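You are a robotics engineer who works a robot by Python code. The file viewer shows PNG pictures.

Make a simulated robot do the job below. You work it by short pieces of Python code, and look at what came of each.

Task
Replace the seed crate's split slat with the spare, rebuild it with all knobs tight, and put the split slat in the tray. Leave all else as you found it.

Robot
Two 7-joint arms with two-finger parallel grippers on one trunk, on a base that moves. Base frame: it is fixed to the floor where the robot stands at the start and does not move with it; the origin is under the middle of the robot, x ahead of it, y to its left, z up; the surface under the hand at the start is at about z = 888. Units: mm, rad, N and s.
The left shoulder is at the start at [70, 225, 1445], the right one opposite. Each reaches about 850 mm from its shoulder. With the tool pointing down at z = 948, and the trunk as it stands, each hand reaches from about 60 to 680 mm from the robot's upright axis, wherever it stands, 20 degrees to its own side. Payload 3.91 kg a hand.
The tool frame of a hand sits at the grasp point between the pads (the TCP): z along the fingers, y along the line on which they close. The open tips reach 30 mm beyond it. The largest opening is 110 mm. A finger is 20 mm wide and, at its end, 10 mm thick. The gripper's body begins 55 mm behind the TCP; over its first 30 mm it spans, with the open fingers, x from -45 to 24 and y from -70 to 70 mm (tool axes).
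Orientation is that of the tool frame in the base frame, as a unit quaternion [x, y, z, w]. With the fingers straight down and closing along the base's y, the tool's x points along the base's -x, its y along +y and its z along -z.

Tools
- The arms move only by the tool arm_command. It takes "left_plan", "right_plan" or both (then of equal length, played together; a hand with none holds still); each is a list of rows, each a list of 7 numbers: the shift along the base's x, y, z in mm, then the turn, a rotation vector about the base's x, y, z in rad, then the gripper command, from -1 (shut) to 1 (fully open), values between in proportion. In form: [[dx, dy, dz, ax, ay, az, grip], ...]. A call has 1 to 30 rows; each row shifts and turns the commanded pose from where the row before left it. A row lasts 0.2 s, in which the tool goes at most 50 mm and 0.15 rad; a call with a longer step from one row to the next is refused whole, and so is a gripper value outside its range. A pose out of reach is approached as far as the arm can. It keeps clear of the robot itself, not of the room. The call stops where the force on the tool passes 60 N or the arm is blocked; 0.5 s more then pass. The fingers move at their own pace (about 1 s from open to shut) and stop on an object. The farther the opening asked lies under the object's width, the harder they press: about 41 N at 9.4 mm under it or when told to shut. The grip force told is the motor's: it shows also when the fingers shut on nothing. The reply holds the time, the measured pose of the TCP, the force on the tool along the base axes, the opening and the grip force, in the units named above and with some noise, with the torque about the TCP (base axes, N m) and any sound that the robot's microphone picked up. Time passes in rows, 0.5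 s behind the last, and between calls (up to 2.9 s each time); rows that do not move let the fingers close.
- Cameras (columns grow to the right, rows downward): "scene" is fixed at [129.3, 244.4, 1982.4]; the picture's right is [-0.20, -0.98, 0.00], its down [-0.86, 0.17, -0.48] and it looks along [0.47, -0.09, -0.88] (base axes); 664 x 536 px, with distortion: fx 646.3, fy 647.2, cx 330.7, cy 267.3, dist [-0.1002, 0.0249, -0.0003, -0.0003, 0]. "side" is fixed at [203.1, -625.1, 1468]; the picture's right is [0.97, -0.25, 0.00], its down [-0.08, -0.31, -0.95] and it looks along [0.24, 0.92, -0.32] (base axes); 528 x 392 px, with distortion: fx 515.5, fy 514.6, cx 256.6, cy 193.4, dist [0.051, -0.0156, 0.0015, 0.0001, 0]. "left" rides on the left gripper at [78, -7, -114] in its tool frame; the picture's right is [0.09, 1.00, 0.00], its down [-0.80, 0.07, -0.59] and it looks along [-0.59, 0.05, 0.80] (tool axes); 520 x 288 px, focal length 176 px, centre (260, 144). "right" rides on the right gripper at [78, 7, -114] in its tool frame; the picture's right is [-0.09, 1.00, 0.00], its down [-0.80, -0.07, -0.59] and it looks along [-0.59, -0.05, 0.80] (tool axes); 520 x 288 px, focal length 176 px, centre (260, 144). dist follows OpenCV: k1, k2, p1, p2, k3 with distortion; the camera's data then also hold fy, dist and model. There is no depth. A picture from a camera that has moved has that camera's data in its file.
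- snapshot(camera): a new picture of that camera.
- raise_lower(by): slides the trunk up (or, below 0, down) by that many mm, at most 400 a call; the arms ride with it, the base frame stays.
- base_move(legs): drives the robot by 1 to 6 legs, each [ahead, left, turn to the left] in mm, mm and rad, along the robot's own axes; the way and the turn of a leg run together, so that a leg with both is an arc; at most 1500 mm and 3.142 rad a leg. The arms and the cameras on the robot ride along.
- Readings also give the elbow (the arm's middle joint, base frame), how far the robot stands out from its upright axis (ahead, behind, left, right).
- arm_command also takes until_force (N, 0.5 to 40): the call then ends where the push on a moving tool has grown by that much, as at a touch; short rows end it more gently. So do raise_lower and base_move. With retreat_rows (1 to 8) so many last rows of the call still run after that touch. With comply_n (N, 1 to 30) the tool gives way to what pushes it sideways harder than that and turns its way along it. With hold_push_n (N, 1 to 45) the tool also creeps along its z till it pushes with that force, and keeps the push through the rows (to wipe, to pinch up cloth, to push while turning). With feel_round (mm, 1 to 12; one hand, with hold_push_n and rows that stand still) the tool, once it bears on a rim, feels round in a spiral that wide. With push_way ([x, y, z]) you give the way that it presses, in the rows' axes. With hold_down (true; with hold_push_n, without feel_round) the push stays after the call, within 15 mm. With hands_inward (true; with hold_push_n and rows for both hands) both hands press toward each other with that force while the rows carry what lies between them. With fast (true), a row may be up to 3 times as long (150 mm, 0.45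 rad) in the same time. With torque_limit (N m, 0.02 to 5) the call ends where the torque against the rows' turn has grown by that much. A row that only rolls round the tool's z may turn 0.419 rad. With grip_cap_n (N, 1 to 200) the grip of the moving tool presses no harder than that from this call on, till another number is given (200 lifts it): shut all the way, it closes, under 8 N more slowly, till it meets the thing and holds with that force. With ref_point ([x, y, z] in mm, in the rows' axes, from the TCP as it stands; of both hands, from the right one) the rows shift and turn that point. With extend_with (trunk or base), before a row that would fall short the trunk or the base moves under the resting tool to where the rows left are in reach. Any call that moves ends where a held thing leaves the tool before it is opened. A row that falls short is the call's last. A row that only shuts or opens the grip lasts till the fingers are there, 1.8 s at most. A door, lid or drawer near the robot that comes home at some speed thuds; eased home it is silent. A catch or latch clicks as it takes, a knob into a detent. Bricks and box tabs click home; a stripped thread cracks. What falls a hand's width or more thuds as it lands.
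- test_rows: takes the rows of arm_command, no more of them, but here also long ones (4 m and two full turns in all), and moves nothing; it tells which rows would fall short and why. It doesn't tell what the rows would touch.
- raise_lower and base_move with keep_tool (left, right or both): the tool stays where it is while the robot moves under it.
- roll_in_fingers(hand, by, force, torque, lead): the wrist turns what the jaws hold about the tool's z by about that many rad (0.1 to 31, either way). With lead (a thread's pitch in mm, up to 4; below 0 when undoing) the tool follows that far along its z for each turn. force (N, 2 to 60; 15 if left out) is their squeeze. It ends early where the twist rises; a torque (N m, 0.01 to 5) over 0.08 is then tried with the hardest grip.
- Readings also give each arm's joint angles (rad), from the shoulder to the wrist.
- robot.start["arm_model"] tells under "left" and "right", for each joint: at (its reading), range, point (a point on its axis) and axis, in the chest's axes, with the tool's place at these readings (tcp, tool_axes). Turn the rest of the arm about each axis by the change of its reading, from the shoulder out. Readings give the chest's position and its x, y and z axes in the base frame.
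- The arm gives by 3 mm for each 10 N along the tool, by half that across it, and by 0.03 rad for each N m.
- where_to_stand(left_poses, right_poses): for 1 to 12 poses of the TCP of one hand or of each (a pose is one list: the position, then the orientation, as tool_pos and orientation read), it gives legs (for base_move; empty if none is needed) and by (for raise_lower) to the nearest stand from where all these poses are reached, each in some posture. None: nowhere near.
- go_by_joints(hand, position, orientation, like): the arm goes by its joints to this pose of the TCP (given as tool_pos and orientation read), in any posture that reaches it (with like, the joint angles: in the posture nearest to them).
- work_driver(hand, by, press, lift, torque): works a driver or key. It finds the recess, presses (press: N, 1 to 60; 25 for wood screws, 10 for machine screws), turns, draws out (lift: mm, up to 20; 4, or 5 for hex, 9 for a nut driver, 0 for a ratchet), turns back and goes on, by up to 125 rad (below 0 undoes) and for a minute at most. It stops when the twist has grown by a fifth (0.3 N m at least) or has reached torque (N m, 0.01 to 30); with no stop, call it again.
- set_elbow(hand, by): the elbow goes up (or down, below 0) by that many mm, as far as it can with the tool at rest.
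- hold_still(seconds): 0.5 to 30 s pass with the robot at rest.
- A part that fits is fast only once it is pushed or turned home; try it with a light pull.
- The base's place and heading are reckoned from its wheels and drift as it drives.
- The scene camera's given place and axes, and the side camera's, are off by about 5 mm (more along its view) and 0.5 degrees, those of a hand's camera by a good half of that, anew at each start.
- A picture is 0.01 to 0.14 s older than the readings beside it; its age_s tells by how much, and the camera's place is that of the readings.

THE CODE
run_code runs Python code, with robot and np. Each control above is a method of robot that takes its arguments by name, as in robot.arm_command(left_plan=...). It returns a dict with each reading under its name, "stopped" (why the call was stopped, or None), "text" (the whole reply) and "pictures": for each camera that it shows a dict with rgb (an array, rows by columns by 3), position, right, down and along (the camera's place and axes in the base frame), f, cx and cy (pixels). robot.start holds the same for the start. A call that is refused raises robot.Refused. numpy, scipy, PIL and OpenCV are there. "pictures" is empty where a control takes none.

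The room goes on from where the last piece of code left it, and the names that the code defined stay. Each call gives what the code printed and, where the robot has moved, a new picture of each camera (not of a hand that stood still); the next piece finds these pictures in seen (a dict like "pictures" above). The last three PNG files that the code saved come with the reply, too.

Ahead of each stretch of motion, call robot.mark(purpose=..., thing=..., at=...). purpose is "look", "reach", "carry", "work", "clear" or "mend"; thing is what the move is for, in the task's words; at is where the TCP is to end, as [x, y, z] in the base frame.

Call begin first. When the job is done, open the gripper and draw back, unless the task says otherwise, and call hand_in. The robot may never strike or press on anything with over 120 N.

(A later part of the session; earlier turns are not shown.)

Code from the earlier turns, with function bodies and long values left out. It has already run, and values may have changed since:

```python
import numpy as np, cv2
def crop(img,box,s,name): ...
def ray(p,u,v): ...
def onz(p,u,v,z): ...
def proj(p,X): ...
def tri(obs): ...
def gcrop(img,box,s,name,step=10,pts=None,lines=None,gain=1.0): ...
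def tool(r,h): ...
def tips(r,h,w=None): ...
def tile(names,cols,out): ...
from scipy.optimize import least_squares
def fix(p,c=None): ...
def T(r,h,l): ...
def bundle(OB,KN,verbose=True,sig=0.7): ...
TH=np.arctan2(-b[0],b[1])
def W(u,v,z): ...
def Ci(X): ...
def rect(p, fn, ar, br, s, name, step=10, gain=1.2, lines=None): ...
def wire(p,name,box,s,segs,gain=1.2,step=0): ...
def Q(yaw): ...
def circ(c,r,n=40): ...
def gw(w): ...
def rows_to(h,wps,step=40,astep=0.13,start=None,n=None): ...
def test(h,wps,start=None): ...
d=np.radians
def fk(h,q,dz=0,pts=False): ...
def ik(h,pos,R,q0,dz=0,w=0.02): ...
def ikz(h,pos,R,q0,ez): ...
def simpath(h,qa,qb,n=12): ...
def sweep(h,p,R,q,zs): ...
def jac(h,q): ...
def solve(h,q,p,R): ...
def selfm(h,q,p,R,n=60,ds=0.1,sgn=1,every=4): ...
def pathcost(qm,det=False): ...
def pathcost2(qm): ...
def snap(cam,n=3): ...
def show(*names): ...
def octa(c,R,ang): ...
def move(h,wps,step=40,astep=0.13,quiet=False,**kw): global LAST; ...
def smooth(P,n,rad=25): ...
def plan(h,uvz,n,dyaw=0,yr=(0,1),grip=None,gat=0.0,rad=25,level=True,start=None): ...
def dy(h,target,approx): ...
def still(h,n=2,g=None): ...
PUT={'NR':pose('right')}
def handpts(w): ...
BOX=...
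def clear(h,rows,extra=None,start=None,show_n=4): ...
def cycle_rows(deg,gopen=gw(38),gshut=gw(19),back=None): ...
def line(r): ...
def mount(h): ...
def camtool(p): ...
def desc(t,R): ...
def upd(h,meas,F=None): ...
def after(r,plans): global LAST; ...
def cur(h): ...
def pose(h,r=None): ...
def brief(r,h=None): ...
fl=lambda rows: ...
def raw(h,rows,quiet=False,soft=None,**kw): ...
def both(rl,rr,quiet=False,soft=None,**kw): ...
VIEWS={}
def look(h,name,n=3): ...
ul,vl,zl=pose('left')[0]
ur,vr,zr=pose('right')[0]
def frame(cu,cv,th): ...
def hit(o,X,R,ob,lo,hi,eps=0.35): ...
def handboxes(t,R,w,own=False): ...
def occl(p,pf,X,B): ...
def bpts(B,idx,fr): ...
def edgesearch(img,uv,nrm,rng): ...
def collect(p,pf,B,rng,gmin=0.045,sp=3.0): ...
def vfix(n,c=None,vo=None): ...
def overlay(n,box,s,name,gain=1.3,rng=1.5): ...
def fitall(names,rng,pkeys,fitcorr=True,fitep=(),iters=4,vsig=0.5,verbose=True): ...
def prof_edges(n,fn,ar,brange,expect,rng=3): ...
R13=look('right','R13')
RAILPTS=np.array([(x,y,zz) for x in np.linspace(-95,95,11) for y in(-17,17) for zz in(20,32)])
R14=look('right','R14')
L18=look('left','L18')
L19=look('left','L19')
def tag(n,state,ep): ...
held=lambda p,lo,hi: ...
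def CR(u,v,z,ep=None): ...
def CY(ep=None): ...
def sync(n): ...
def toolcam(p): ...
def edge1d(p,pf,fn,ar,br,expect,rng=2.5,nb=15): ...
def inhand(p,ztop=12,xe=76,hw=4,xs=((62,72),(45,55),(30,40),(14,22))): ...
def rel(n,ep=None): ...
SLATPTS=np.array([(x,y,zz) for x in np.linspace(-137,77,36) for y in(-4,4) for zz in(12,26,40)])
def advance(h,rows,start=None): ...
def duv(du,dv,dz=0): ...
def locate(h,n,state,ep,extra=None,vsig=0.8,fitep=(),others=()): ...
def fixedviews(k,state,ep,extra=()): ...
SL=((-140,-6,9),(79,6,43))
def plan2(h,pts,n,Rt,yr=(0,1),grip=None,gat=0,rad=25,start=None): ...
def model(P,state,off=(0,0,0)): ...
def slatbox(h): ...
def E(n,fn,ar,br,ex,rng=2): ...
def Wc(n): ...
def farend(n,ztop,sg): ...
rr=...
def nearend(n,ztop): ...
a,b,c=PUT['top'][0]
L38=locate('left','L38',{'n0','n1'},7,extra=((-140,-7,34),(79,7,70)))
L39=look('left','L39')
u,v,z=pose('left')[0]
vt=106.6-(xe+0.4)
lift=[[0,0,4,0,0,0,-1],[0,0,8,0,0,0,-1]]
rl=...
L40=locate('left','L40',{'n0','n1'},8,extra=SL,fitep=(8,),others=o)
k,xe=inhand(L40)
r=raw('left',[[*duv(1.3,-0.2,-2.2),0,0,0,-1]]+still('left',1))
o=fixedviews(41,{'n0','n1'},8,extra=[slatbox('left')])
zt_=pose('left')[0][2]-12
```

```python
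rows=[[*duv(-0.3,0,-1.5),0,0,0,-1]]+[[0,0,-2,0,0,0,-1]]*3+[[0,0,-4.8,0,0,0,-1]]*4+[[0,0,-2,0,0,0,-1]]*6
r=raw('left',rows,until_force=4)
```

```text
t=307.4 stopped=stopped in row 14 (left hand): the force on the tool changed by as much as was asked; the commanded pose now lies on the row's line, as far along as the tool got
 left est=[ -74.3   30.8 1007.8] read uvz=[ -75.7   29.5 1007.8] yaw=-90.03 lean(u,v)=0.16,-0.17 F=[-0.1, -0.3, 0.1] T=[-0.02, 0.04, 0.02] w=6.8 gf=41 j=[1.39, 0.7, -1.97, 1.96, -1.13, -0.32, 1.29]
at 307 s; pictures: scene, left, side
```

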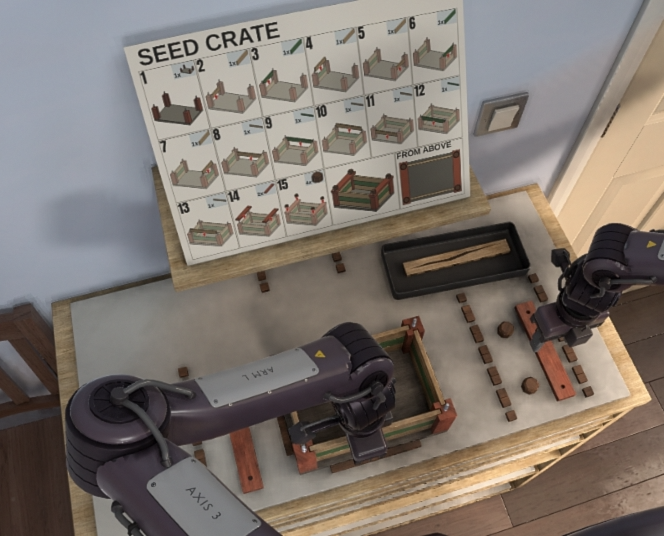

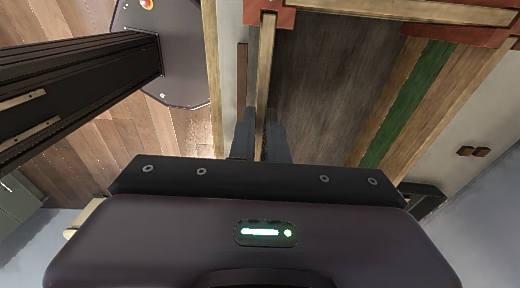

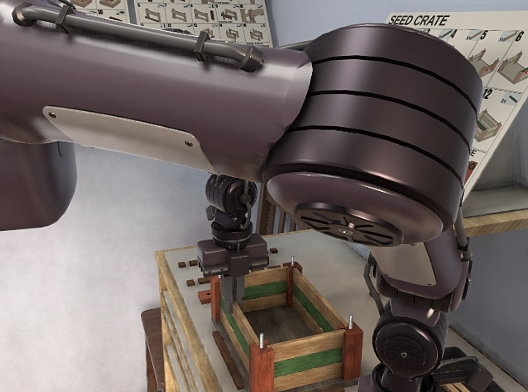

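```python
robot.mark(purpose='clear',thing='top slat of the near wall',at=W(-74.6,30,1060).tolist())
r=raw('left',still('left',1,gw(26)),quiet=True)
BOX['wallN']=((-79,-71),(-100,100),(898,997))
robot.mark(purpose='reach',thing='both rails',at=W(*PUT['railL'][0]).tolist())
u,v,z=pose('left')[0]; a,b,c=PUT['railL'][0]
rl=plan('left',[(u,v,1074),(a,b,1074),(a,b,966)],16,dy('left',0.4,90),yr=(3/16,14/16),grip=gw(52),gat=0.3,rad=[25,40])
clear('left',rl)
r=raw('left',rl+still('left',1,gw(52)))
FULL={'n0','n1','n2'}
L42=locate('left','L42',FULL,8); R42=locate('right','R42',FULL,8)
def railinfo(p,ztop,hx=75):
    pf=toolcam(p); out=[]
    for br in((62,72),(40,55),(15,30),(-5,5)):
        e=edge1d(p,pf,lambda a,b:(b,a,ztop),(-25,25),br,(-17,17),3.5); out.append((np.mean(br),np.mean(e),e[1]-e[0]))
    out=np.array(out); k=np.polyfit(out[:,0],out[:,1],1); yc=np.polyval(k,hx)
    ex=edge1d(p,pf,lambda a,b:(a,b,ztop),(hx-10,hx+9),(yc-1,yc+1),(hx-3.7,hx+3.7),3.2); ey=edge1d(p,pf,lambda a,b:(b,a,ztop),(-10,10),(np.mean(ex)-1,np.mean(ex)+1),(yc-3.7,yc+3.7),2)
    print('rail centre',out[:,1].round(2),'w',out[:,2].round(1),'y0 %.2f slope %.2f'%(k[1],np.degrees(k[0])),'hole x',ex,round(np.mean(ex),2),'y',ey,round(np.mean(ey),2))
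    return k,np.mean(ex),np.mean(ey)
kl=railinfo(L42,pose('left')[0][2]-910); kr=railinfo(R42,pose('right')[0][2]-910)
print('ref'); railinfo(L18,20.3); railinfo(R13,20.3); railinfo(L19,20.5); railinfo(R14,21)
print(pose('left'),pose('right'))
```

```text
left clearance [('wallN', (8.3, 0)), ('knobNL', (22.1, 7)), ('lyingrailL', (26.5, 15)), ('postFL', (29.0, 15))]
t=312.1 stopped=None
 left est=[-3.000e-01  2.109e+02  9.647e+02] read uvz=[ -1.  211.5 963.8] yaw=0.57 lean(u,v)=-0.56,0.36 F=[0.0, 0.1, -0.5] T=[-0.01, 0.0, 0.0] w=51.5 gf=0 j=[1.26, 1.05, -1.89, 1.63, -1.0, -0.18, 2.21]
{}
L42 473 med 0.13 [-0.8 -0.2 -0.1] [-0.01  0.07  0.05]
{}
L42 tcp in crate [ -1.3  211.09 964.61] yaw 0.62 lean -0.31 0.22
{}
R42 239 med 0.18 [-0.8  0.2  0.3] [-0.01  0.03 -0.01]
{}
R42 tcp in crate [  -1.06 -351.64  969.23] yaw 179.82 lean -0.31 0.16
rail centre [-0.9  -1.05 -1.2  -1.55] w [34.2 34.2 34.2 34.4] y0 -1.49 slope 0.53 hole x [69.05, 76.5] 72.78 y [-4.95, 2.2] -1.38
rail centre [-0.28 -0.22 -0.18 -0.48] w [34.  34.  34.4 33.8] y0 -0.37 slope 0.14 hole x [70.0, 77.7] 73.85 y [-4.15, 3.5] -0.33
ref
rail centre [-0.07 -0.03 -0.15 -1.25] w [34.2 34.  34.2 35.2] y0 -0.93 slope 0.94 hole x [73.9, 78.3] 76.1 y [-2.8, 3.85] 0.53
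rail centre [0.47 0.47 0.7  0.98] w [35.3 35.4 35.5 35.2] y0 0.92 slope -0.44 hole x [73.9, 77.25] 75.58 y [-4.2, 2.65] -0.78
rail centre [0.42 0.2  0.35 0.12] w [33.6 34.  33.7 34.2] y0 0.17 slope 0.18 hole x [70.45, 78.2] 74.32 y [-3.7, 4.1] 0.2
rail centre [0.07 0.12 0.57 0.23] w [33.8 33.6 33.2 33.8] y0 0.39 slope -0.23 hole x [70.3, 77.9] 74.1 y [-3.8, 3.75] -0.02
(array([-9.16280766e-01,  2.11280154e+02,  9.64611230e+02]), np.float64(0.5696505669859527)) (array([-5.52373013e-01, -3.51442918e+02,  9.69232139e+02]), np.float64(-180.11569809328148))
at 312 s; pictures: scene, left, side
```

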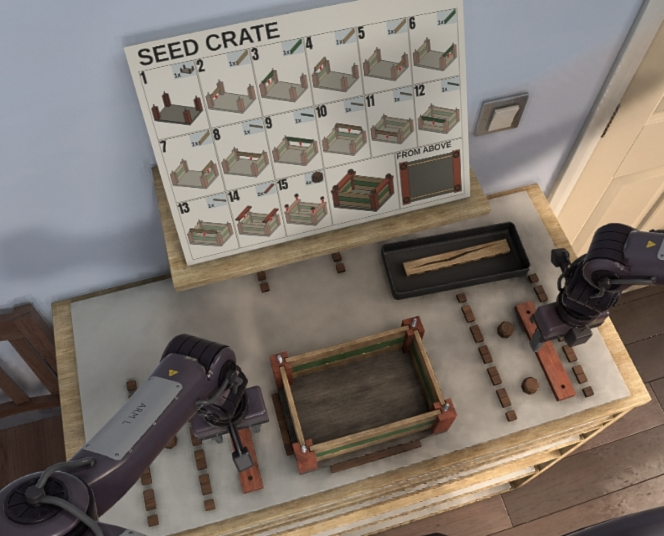

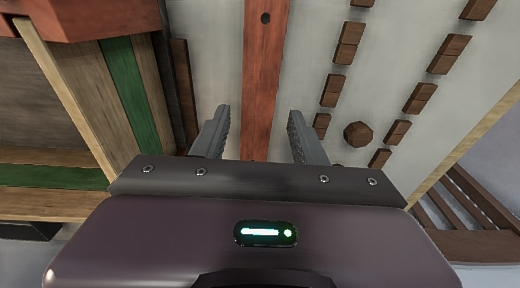

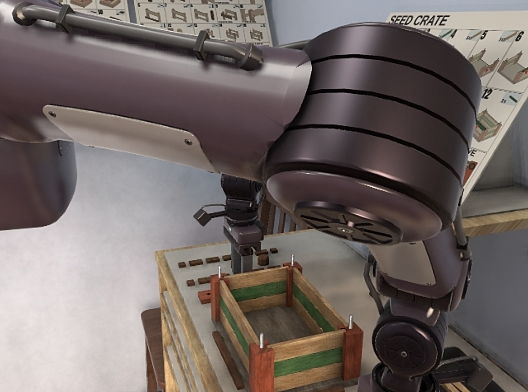

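```python
r=both(plan('left',[(0.4,210.3,930.5)],5,0)+still('left',1),plan('right',[(-1.2,-351,930.5)],5,0)+still('right',1),quiet=True)
assert all(np.linalg.norm(r[h+'_contact_force'])<5 for h in('left','right'))
r=both(still('left',3,-1),still('right',3,-1))
L43=look('left','L43'); R43=look('right','R43')
kl=railinfo(L43,pose('left')[0][2]-910); kr=railinfo(R43,pose('right')[0][2]-910)
BOX.pop('lyingrailL'); BOX.pop('lyingrailR')
robot.mark(purpose='carry',thing='both rails',at=W(*CR(0,-114.9,1029)).tolist())
ul,vl,_=pose('left')[0]; ur,vr,_=pose('right')[0]
tl=(kl[1]-74.86,114.87-kl[2]); tr_=(74.86-kr[1],-114.87+kr[2]); print(tl,tr_)
rl=plan('left',[(ul,vl,1074),CR(*tl,1074),CR(*tl,1059)],15,0,rad=[30,12]); rr=plan('right',[(ur,vr,1074),CR(*tr_,1074),CR(*tr_,1059)],15,0,rad=[60,12])
clear('left',rl,extra=RAILPTS); clear('right',rr,extra=RAILPTS); print(robot.test_rows(left_plan=rl,right_plan=rr)['text'])
```

```text
Traceback (most recent call last):
  File "code86", line 3, in <module>
    assert all(np.linalg.norm(r[h+'_contact_force'])<5 for h in('left','right'))
           ~~~^^^^^^^^^^^^^^^^^^^^^^^^^^^^^^^^^^^^^^^^^^^^^^^^^^^^^^^^^^^^^^^^^^
AssertionError
at 314 s; pictures: scene, right, left, side
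```

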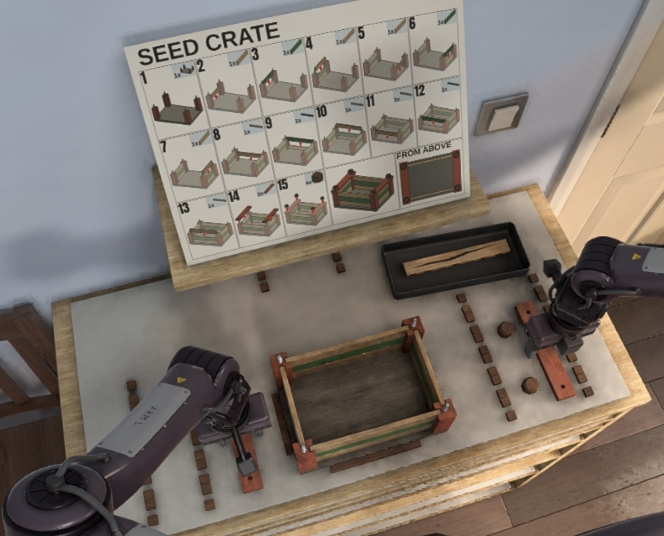

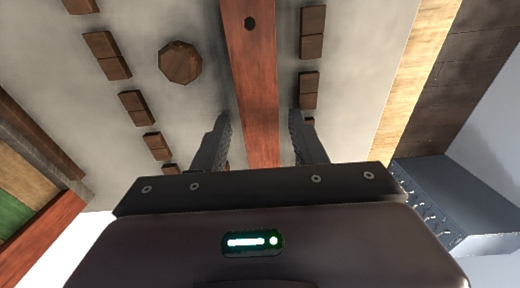

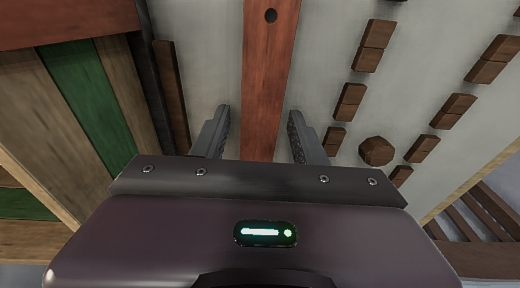

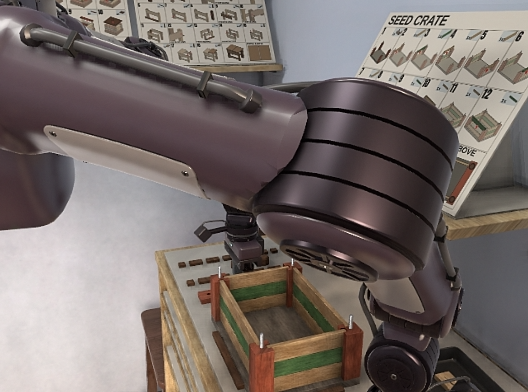

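```python
brief(r)
p1=snap('right',2); p2=snap('left',2)
gcrop(p2['rgb'],(180,70,360,175),4,'c0.png',gain=1.6); gcrop(p1['rgb'],(180,70,360,175),4,'c1.png',gain=1.6); tile(['c0.png','c1.png'],2,'a.png')
```

```text
t=314.2 stopped=None
 left est=[4.000e-01 2.104e+02 9.305e+02] read uvz=[  0.  210.9 930.3] yaw=0.57 lean(u,v)=0.45,-0.13 F=[0.2, 0.7, 0.6] T=[0.03, 0.01, 0.04] w=51.5 gf=0 j=[1.22, 0.99, -1.93, 1.54, -0.9, -0.18, 2.19]
 right est=[  -1.1 -350.8  930.5] read uvz=[  -1.  -349.1  937.7] yaw=-180.23 lean(u,v)=0.28,-1.39 F=[-1.7, -0.4, 18.9] T=[-0.74, 0.02, -0.03] w=51.7 gf=0 j=[1.38, 0.62, -2.12, 1.44, -0.9, -0.1, -0.81]
at 314 s; pictures: c0.png, c1.png, a.png
```

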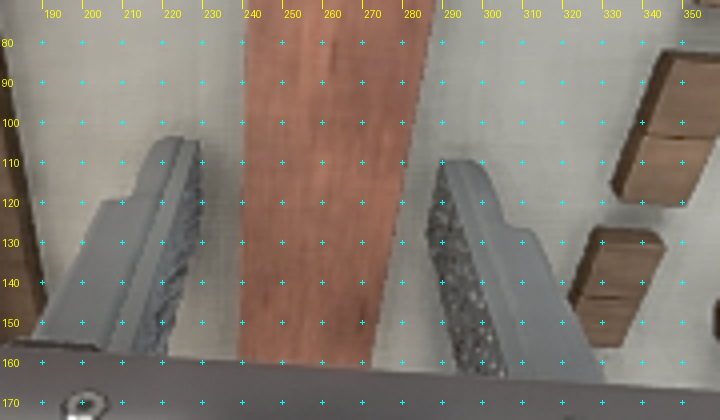

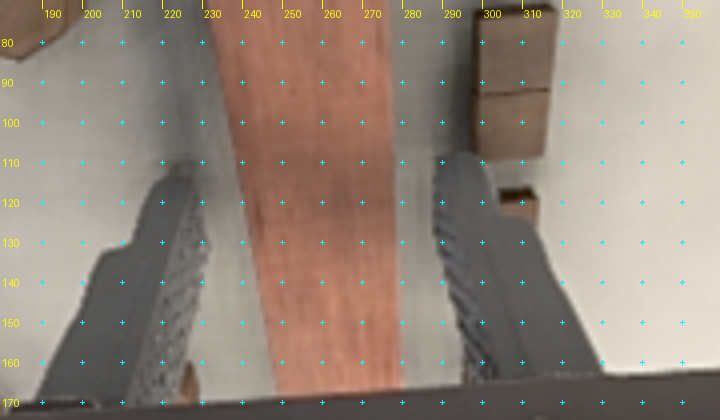

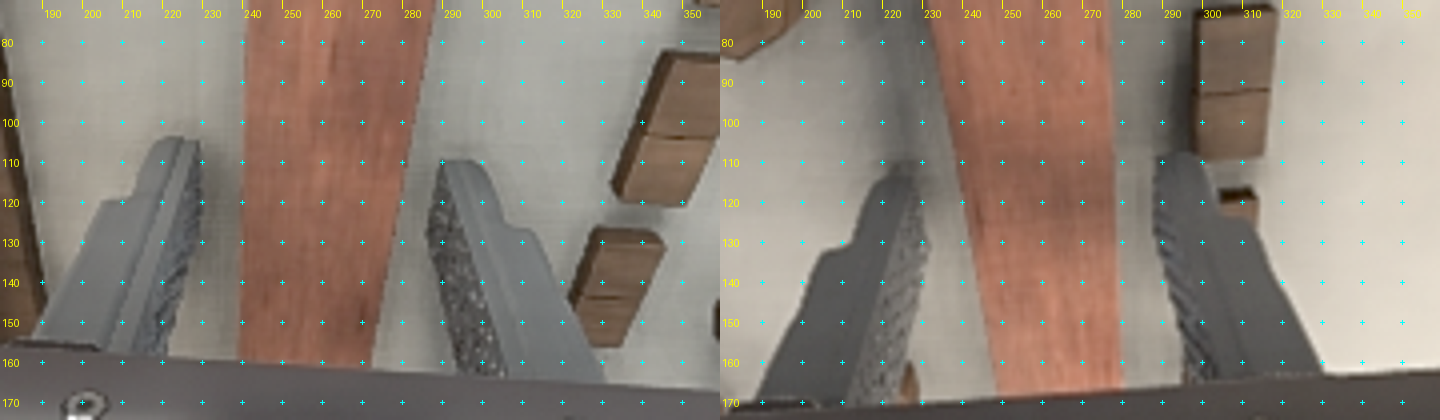

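```python
robot.mark(purpose='mend',thing='right rail',at=W(-1.2,-351,930.5).tolist())
r=raw('right',[[0,0,7.5,0,0,0,gw(52)],[0,0,0,0,0,0,gw(43)]])
r=raw('right',[[0,0,-2.5,0,0,0,gw(43)]]*3+still('right',1,gw(43)),until_force=5)
```

```text
t=315.6 stopped=None
 right est=[  -1.  -350.9  938.2] read uvz=[-3.000e-01 -3.517e+02  9.395e+02] yaw=-180.23 lean(u,v)=0.01,0.11 F=[-0.2, -0.2, 0.3] T=[0.0, 0.0, 0.01] w=42.7 gf=0 j=[1.38, 0.64, -2.12, 1.46, -0.89, -0.09, -0.82]
t=316.8 stopped=None
 right est=[-8.000e-01 -3.509e+02  9.308e+02] read uvz=[   1.3 -350.7  931.1] yaw=-180.23 lean(u,v)=0.00,0.00 F=[0.4, 0.5, 0.5] T=[0.01, 0.03, 0.0] w=42.7 gf=0 j=[1.36, 0.63, -2.12, 1.43, -0.88, -0.08, -0.83]
at 317 s; pictures: scene, right, side
```

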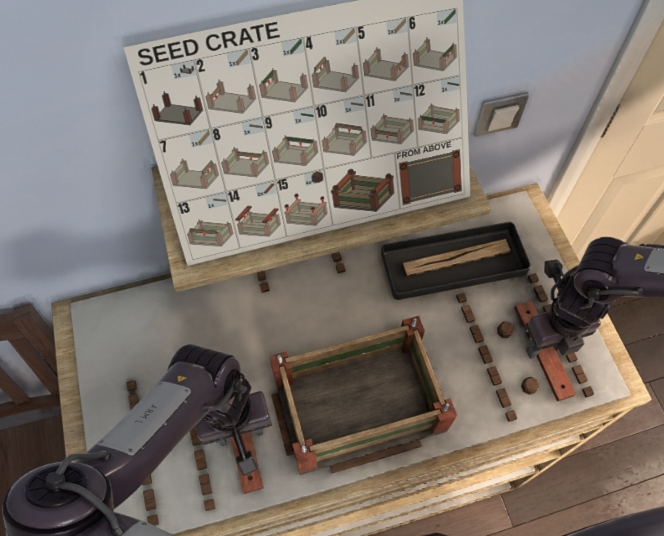

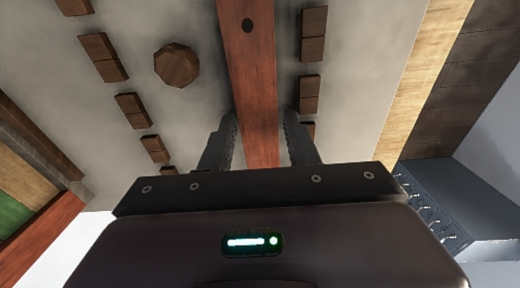

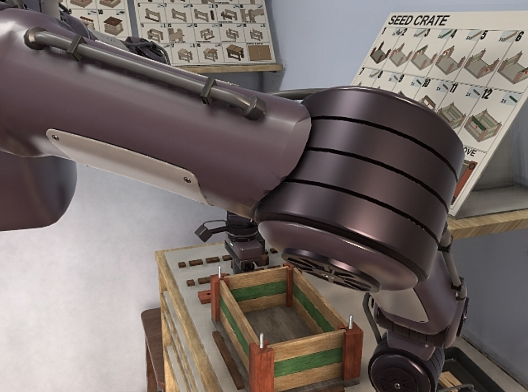

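```python
robot.mark(purpose='carry',thing='both rails',at=W(*CR(0,-114.9,1029)).tolist())
r=both(still('left',3,-1),still('right',3,-1))
L43=look('left','L43'); R43=look('right','R43')
ZT={'left':pose('left')[0][2]-910,'right':pose('right')[0][2]-910}
kl=railinfo(L43,ZT['left']); kr=railinfo(R43,ZT['right'])
BOX.pop('lyingrailL',None); BOX.pop('lyingrailR',None)
ul,vl,_=pose('left')[0]; ur,vr,_=pose('right')[0]
tl=(kl[1]-74.86,114.87-kl[2]); tr_=(74.86-kr[1],-114.87+kr[2]); print(tl,tr_)
assert max(abs(tl[0]),abs(tr_[0]))<3
rl=plan('left',[(ul,vl,1076),CR(*tl,1076),CR(*tl,1059.5)],15,dy('left',CY()+0.1,0),rad=[30,12]); rr=plan('right',[(ur,vr,1076),CR(*tr_,1076),CR(*tr_,1059.5)],15,dy('right',180+CY()+0.1,0),rad=[60,12])
clear('left',rl,extra=RAILPTS); clear('right',rr,extra=RAILPTS); t=robot.test_rows(left_plan=rl,right_plan=rr)['text']; print(t)
assert 'every row' in t
r=both(rl+still('left',1),rr+still('right',1))
RB=((-99,-20,16),(99,20,36))
def railbox(h):
    p,R,_=cur(h); return (R.as_matrix(),p,np.array([-99.,-20,16]),np.array([99.,20,36]))
o=fixedviews(44,FULL,9,extra=[railbox('left'),railbox('right')])
L44=look('left','L44'); tag('L44',FULL,9); L44['extra']=held(L44,*RB)
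R44=locate('right','R44',FULL,9,extra=RB,fitep=(9,),others=o+['L44']); rel('L44'); sync('L44')
for p,nm in((L44,'c0.png'),(L18,'c2.png')): gcrop(p['rgb'],(250,0,290,32),14,nm,gain=1.6)
for p,nm in((R44,'c1.png'),(R13,'c3.png')): gcrop(p['rgb'],(228,6,268,38),14,nm,gain=1.6)
tile(['c0.png','c1.png','c2.png','c3.png'],2,'a.png'); gcrop(VIEWS['D44']['rgb'],(195,235,385,375),7,'b.png',gain=1.3,step=0); show('a.png','b.png')
```

```text
t=318.7 stopped=None
 left est=[7.000e-01 2.100e+02 9.306e+02] read uvz=[  1.6 209.9 931.8] yaw=0.69 lean(u,v)=0.34,-0.13 F=[-0.5, 0.3, 1.6] T=[0.05, -0.19, -0.02] w=32.7 gf=41 j=[1.22, 1.0, -1.93, 1.55, -0.9, -0.18, 2.19]
 right est=[-8.000e-01 -3.510e+02  9.308e+02] read uvz=[  -1.3 -351.5  931.5] yaw=-180.12 lean(u,v)=-0.23,0.01 F=[0.5, 0.5, 2.4] T=[-0.05, 0.06, -0.06] w=32.9 gf=42 j=[1.36, 0.63, -2.12, 1.43, -0.88, -0.08, -0.83]
rail centre [ 0.23  0.15 -0.15 -1.22] w [33.8 34.  34.1 35.2] y0 -0.96 slope 1.19 hole x [72.0, 79.35] 75.68 y [-3.9, 3.95] 0.03
rail centre [0.28 0.08 0.18 0.35] w [33.6 33.4 33.6 32.9] y0 0.27 slope -0.09 hole x [70.45, 78.25] 74.35 y [-3.75, 3.8] 0.02
(np.float64(0.8149999999999977), np.float64(114.845)) (np.float64(0.5100000000000051), np.float64(-114.845))
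left clearance [('knobNL', (14.9, 14)), ('knobFL', (14.9, 14)), ('postFL', (17.0, 0)), ('wallL', (20.8, 0))]
right clearance [('knobFR', (14.6, 14)), ('knobNR', (14.9, 14)), ('lyingNR', (21.6, 0)), ('lyingFR', (23.5, 0))]
every row is in reach
t=322.4 stopped=None
 left est=[   1.5  114.8 1059.8] read uvz=[   1.9  114.3 1060.3] yaw=0.23 lean(u,v)=-0.11,0.00 F=[-0.2, -0.6, 0.0] T=[0.0, -0.01, 0.01] w=32.7 gf=41 j=[1.42, 0.93, -1.78, 1.84, -1.27, -0.18, 2.55]
 right est=[   1.4 -114.9 1059.7] read uvz=[   1.9 -115.1 1059.9] yaw=-179.77 lean(u,v)=0.35,0.22 F=[0.1, -0.1, 0.4] T=[0.04, 0.0, -0.02] w=32.9 gf=41 j=[1.52, 0.15, -1.9, 1.48, -1.22, -0.03, -0.32]
{}
R44 859 med 0.22 [ 0.8  0.5 -0.1] [ 0.02  0.   -0.06]
S44 515 med 0.18  
D44 613 med 0.23  
L44 743 med 0.20 [-0.5 -0.2  0.3] [ 0.04  0.03 -0.02]
{9: array([-0.82, -0.18,  0.  ])}
R44 tcp in crate [   1.6  -114.23 1059.96] yaw -179.79 lean 0.34 0.16
L44 tcp in crate [6.80000e-01 1.14360e+02 1.06007e+03] yaw 0.14 lean -0.12 -0.06
at 322 s; pictures: scene, right, left, side, c3.png, a.png, b.png
```

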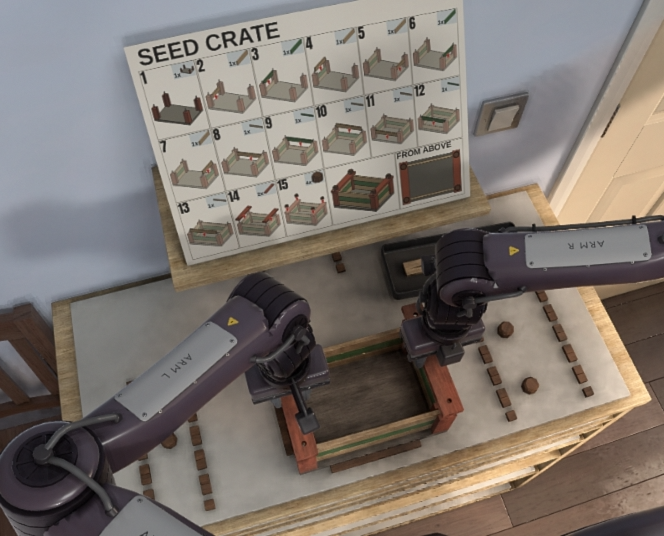

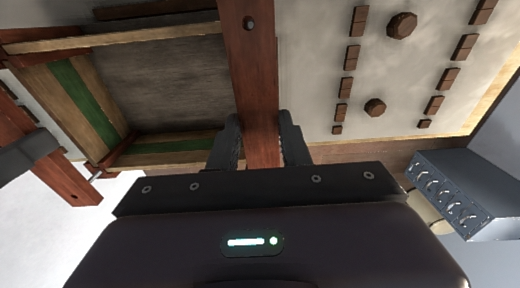

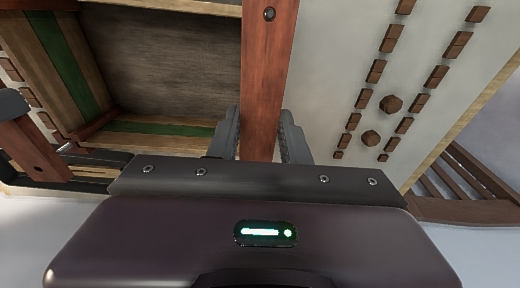

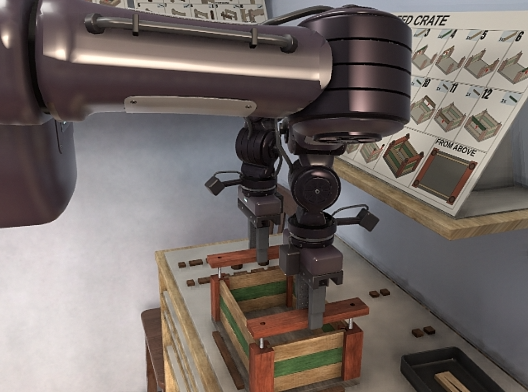

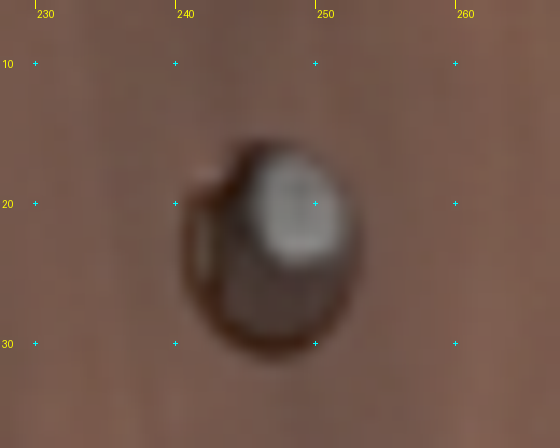

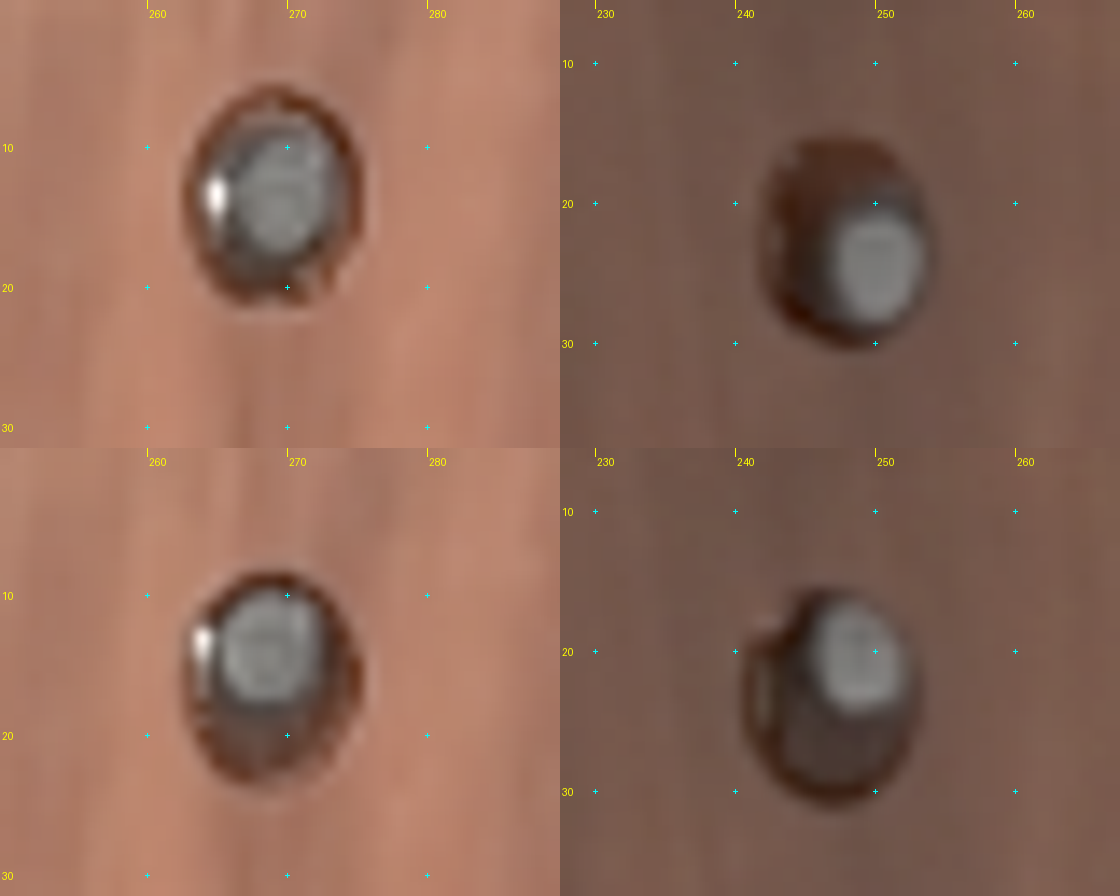

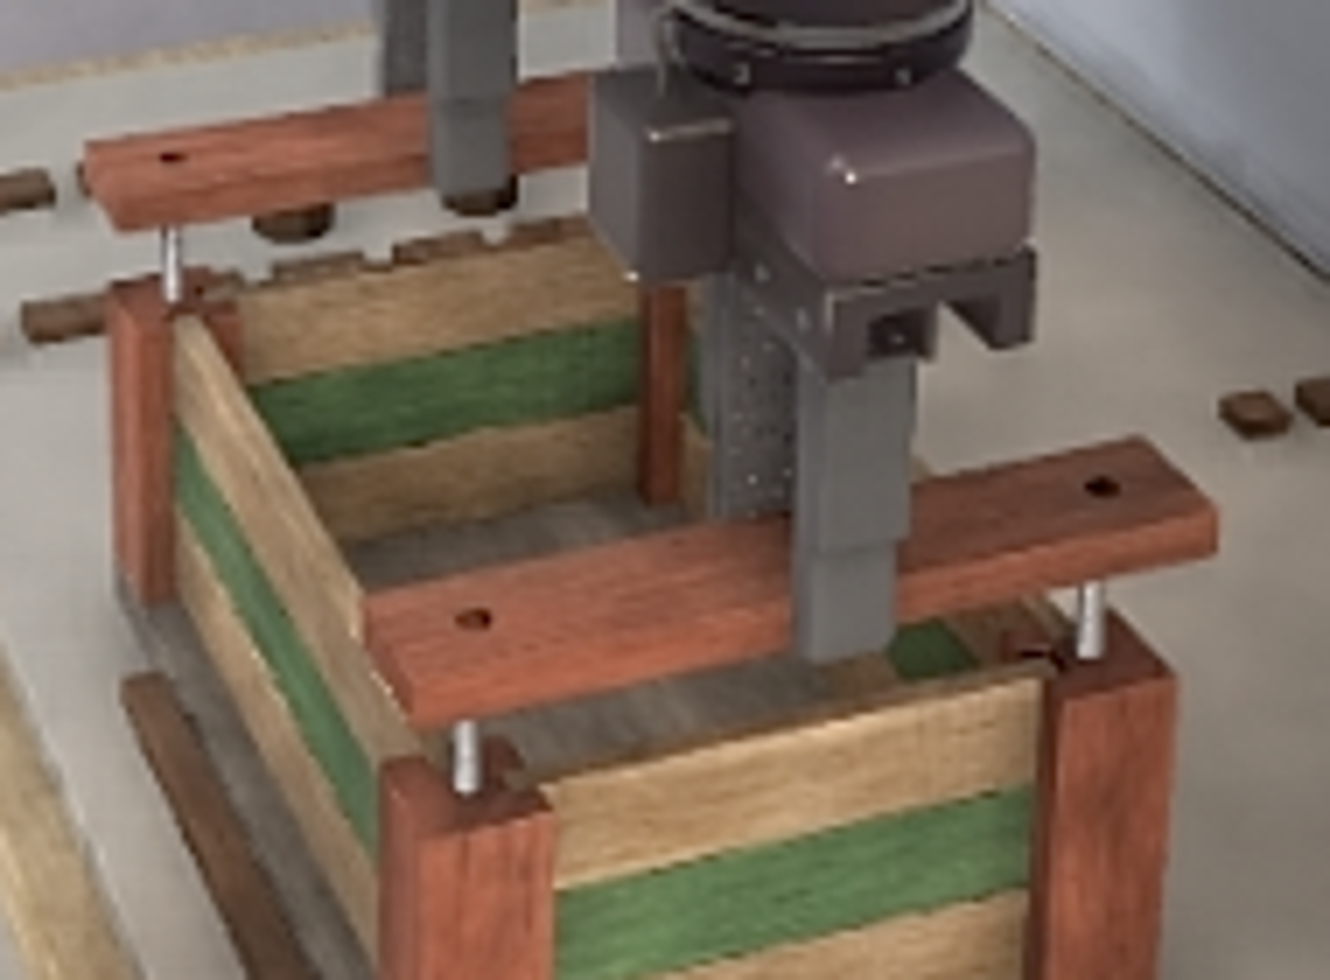

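```python
def holeoff(p,h,hole,stud):
    pf=toolcam(p); z=pose(h)[0][2]; a=onz(pf,*hole,ZT[h]); b=onz(pf,*stud,z-1022)
    R=cur(h)[1]; a2=a+[0,0,z-1022-ZT[h]]; dlt=R.apply(b-a2); c,s=np.cos(TH),np.sin(TH)
    print(h,'hole',a.round(2),'stud',b.round(2),'move uv',np.round([c*dlt[0]+s*dlt[1],-s*dlt[0]+c*dlt[1]],2))
holeoff(L44,'left',(269,13.3),(269.3,13.3)); holeoff(R44,'right',(247.7,22.6),(250.2,24.4))
for n,v0 in(('S44',-114.87),):
    w=Wc(n); z=pose('right')[0][2]-ZT['right']
    print('right rail near end by scene',E(n,lambda a,b:w(b,a,z),(-140,-90),(-90,-60),(-131.8,-98),3),E(n,lambda a,b:w(b,a,z),(-140,-90),(-50,-30),(-131.8,-98),3))
print(edge1d(L44,toolcam(L44),lambda a,b:(b,a,ZT['left']),(-25,25),(20,35),(-17,17),2),edge1d(L44,toolcam(L44),lambda a,b:(b,a,ZT['left']),(-25,25),(60,75),(-17,17),2))
```

```text
left hole [75.94 -0.09 20.76] stud [76.01  0.88 38.07] move uv [-0.07  0.97]
right hole [74.51  0.16 20.83] stud [72.82  0.84 37.96] move uv [-1.69 -0.69]
right rail near end by scene [-131.45, -98.2] [-131.2, -97.85]
[-17.2, 16.85] [-16.95, 17.0]
at 322 s; pictures: none, as the robot has not moved
```

```python
dn=[[0,0,-1.5,0,0,0,-1]]*4+[[0,0,-4,0,0,0,-1]]*5+[[0,0,-1.5,0,0,0,-1]]*5
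r=both([[*duv(0,0.65,-1.5),0,0,0,-1]]+still('left',1)+dn,[[*duv(-1.4,-0.4,-1.5),0,0,0,-1]]+still('right',1)+dn,until_force=4)
```

```text
t=325.8 stopped=stopped in row 15 (right hand): the force on the tool changed by as much as was asked; the commanded pose now lies on the row's line, as far along as the tool got
 left est=[   1.2  116.2 1030.9] read uvz=[   1.5  116.2 1030.9] yaw=0.23 lean(u,v)=-0.11,0.00 F=[0.0, -1.2, 0.2] T=[-0.02, -0.05, 0.0] w=32.7 gf=41 j=[1.36, 0.91, -1.8, 1.78, -1.21, -0.21, 2.51]
 right est=[   1.4 -114.6 1030.4] read uvz=[   1.4 -114.6 1030.4] yaw=-179.66 lean(u,v)=0.23,0.11 F=[-0.2, 0.4, 0.4] T=[0.02, 0.08, 0.02] w=32.9 gf=41 j=[1.46, 0.13, -1.93, 1.44, -1.18, -0.06, -0.35]
at 326 s; pictures: scene, right, left, side
```

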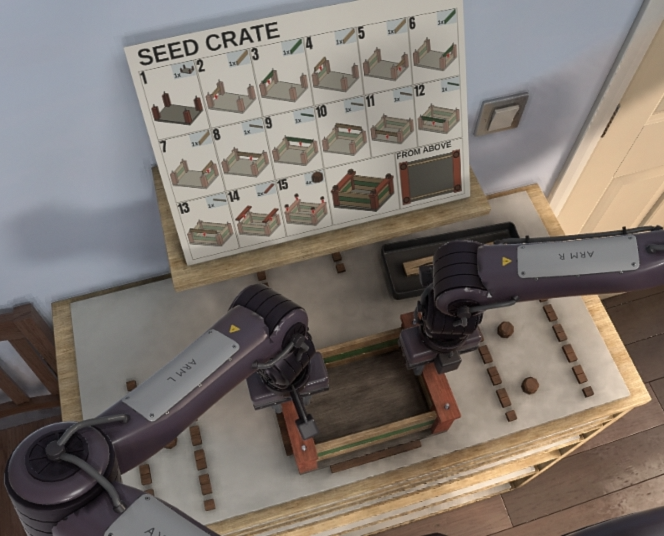

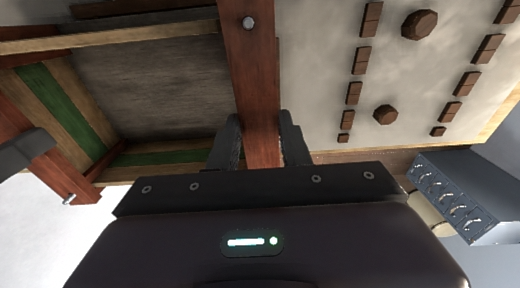

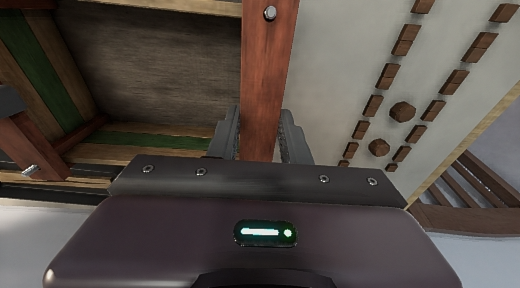

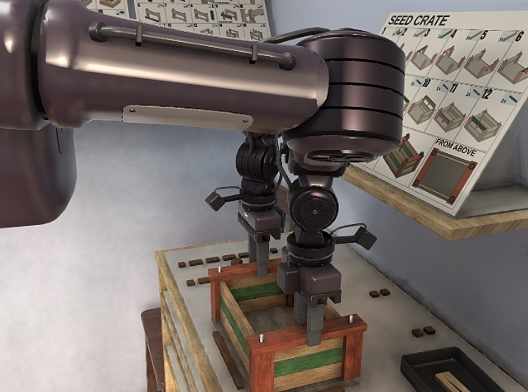

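```python
robot.mark(purpose='clear',thing='both rails',at=W(0,-115,1070).tolist())
r=both([[0,0,-0.8,0,0,0,-1],[0,0,0,0,0,0,gw(48)]],[[0,0,-0.3,0,0,0,-1],[0,0,0,0,0,0,gw(48)]],quiet=True)
BOX['railR']=((-95,95),(-132,-98),(997,1009)); BOX['railL']=((-95,95),(98,132),(997,1009))
FULL={'n0','n1','n2','rR','rL'}
robot.mark(purpose='reach',thing='near knobs',at=W(*PUT['NR'][0]).tolist())
ul,vl,_=pose('left')[0]; ur,vr,_=pose('right')[0]
a=PUT['NL'][0]; b=np.array([-55.5,-297.2,930.5])
rl=plan('left',[(ul,vl,1066),(a[0],a[1],1066),(a[0],a[1],958)],14,dy('left',-67.5,-67),yr=(2/14,13/14),grip=gw(40),gat=0.3,rad=[16,70])
rr=plan('right',[(ur,vr,1066),(b[0],b[1],1066),(b[0],b[1],958)],14,dy('right',180,0),grip=gw(40),gat=0.3,rad=[16,70])
clear('left',rl); clear('right',rr)
r=both(rl+still('left',1,gw(40)),rr+still('right',1,gw(40)))
def knobfit(p,zs,c0=(0,0),ang0=22.5,name=None,fit_ang=True):
    """octagon centre in tool x,y from the outline of a knob; zs=(z of lower rim, z of shoulder) in the tool frame"""
    pf=toolcam(p); t,R=camtool(p); HB=handboxes(np.zeros(3),np.eye(3),p['w'],True)
    def pts(x):
        out=[]
        for k in range(8):
            a0,a1=d(x[2])+k*np.pi/4,d(x[2])+(k+1)*np.pi/4; Rr=14.07
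            A=np.array([x[0]+Rr*np.cos(a0),x[1]+Rr*np.sin(a0)]); B=np.array([x[0]+Rr*np.cos(a1),x[1]+Rr*np.sin(a1)])
            nrm=(A+B)/2-x[:2]; facing=nrm@(pf['position'][:2]-(A+B)/2)>0
            for f in(0.25,0.5,0.75): out.append((*(A+(B-A)*f),zs[0] if facing else zs[1],*(B-A)/10))
        return np.array(out)
    x=np.array([*c0,ang0],float)
    for rng in(3,2,1.5):
        Pn=pts(x); uv=proj(pf,Pn[:,:3]); tn=proj(pf,Pn[:,:3]+np.c_[Pn[:,3:],np.zeros(len(Pn))])-uv; tn/=np.linalg.norm(tn,axis=1)[:,None]; nr=np.stack([tn[:,1],-tn[:,0]],1)
        s,gg,ok=edgesearch(p['rgb'],uv,nr,rng); m=uv+s[:,None]*nr
        for b_ in HB[:2]: ok&=~hit(pf['position'],Pn[:,:3],b_[0],b_[1],b_[2]+[2.5,2.5,0],b_[3]-[2.5,2.5,2.5])
        sol=least_squares(lambda y:np.r_[((proj(pf,pts(y)[:,:3])-m)*nr).sum(1)[ok],(y[2]-ang0)/8,(y[:2]-x[:2])/5],x,loss='soft_l1',f_scale=0.4); x=sol.x
    if name: gcrop(p['rgb'],(225,70,295,150),9,name,pts=proj(pf,pts(x)[:,:3]),gain=1.6,step=0)
    print(p['cam'],'knob in tool',x.round(2),'n',ok.sum(),'res %.2f'%np.abs(sol.fun[:-3]).mean()); return x
L45=locate('left','L45',FULL,9); R45=locate('right','R45',FULL,9)
zl=pose('left')[0][2]; zr=pose('right')[0][2]
xl=knobfit(L45,(zl-898,zl-915),name='c0.png'); xr=knobfit(R45,(zr-898,zr-915),name='c1.png'); tile(['c0.png','c1.png'],2,'a.png')
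```

```text
left clearance [('railL', (6.4, 0)), ('lyingNL', (10.4, 13)), ('wallL', (21.5, 0)), ('lyingFL', (24.4, 13))]
right clearance [('railR', (6.6, 0)), ('lyingNR', (11.2, 13)), ('wallR', (21.6, 0)), ('shelf', (39.9, 1))]
t=330.6 stopped=None
 left est=[ 24.9 327.7 957.7] read uvz=[ 24.8 327.2 957.5] yaw=-67.65 lean(u,v)=0.28,-0.20 F=[-1.3, -0.6, -0.4] T=[0.02, -0.03, 0.02] w=39.8 gf=0 j=[1.31, 1.13, -1.99, 1.36, -0.9, 0.02, 0.74]
 right est=[ -55.8 -296.6  958. ] read uvz=[ -56.  -296.1  958. ] yaw=-180.00 lean(u,v)=0.22,-0.24 F=[-0.7, 0.6, 0.1] T=[0.03, 0.0, 0.03] w=39.7 gf=0 j=[1.38, 0.66, -2.09, 1.71, -0.96, -0.24, -0.64]
{}
L45 266 med 0.26 [-1.   0.2 -0.8] [ 0.02  0.02 -0.02]
{}
L45 tcp in crate [ 24.04 328.21 956.98] yaw -67.75 lean 0.30 -0.20
{}
R45 292 med 0.23 [-0.7 -0.5  0.5] [-0.02  0.04 -0.05]
{}
R45 tcp in crate [ -57.43 -297.26  958.99] yaw 179.91 lean 0.16 -0.23
left knob in tool [ 1.58  0.42 22.46] n 24 res 0.21
right knob in tool [ 0.14 -0.28 22.16] n 24 res 0.25
at 331 s; pictures: scene, right, left, side, c0.png, c1.png, a.png
```

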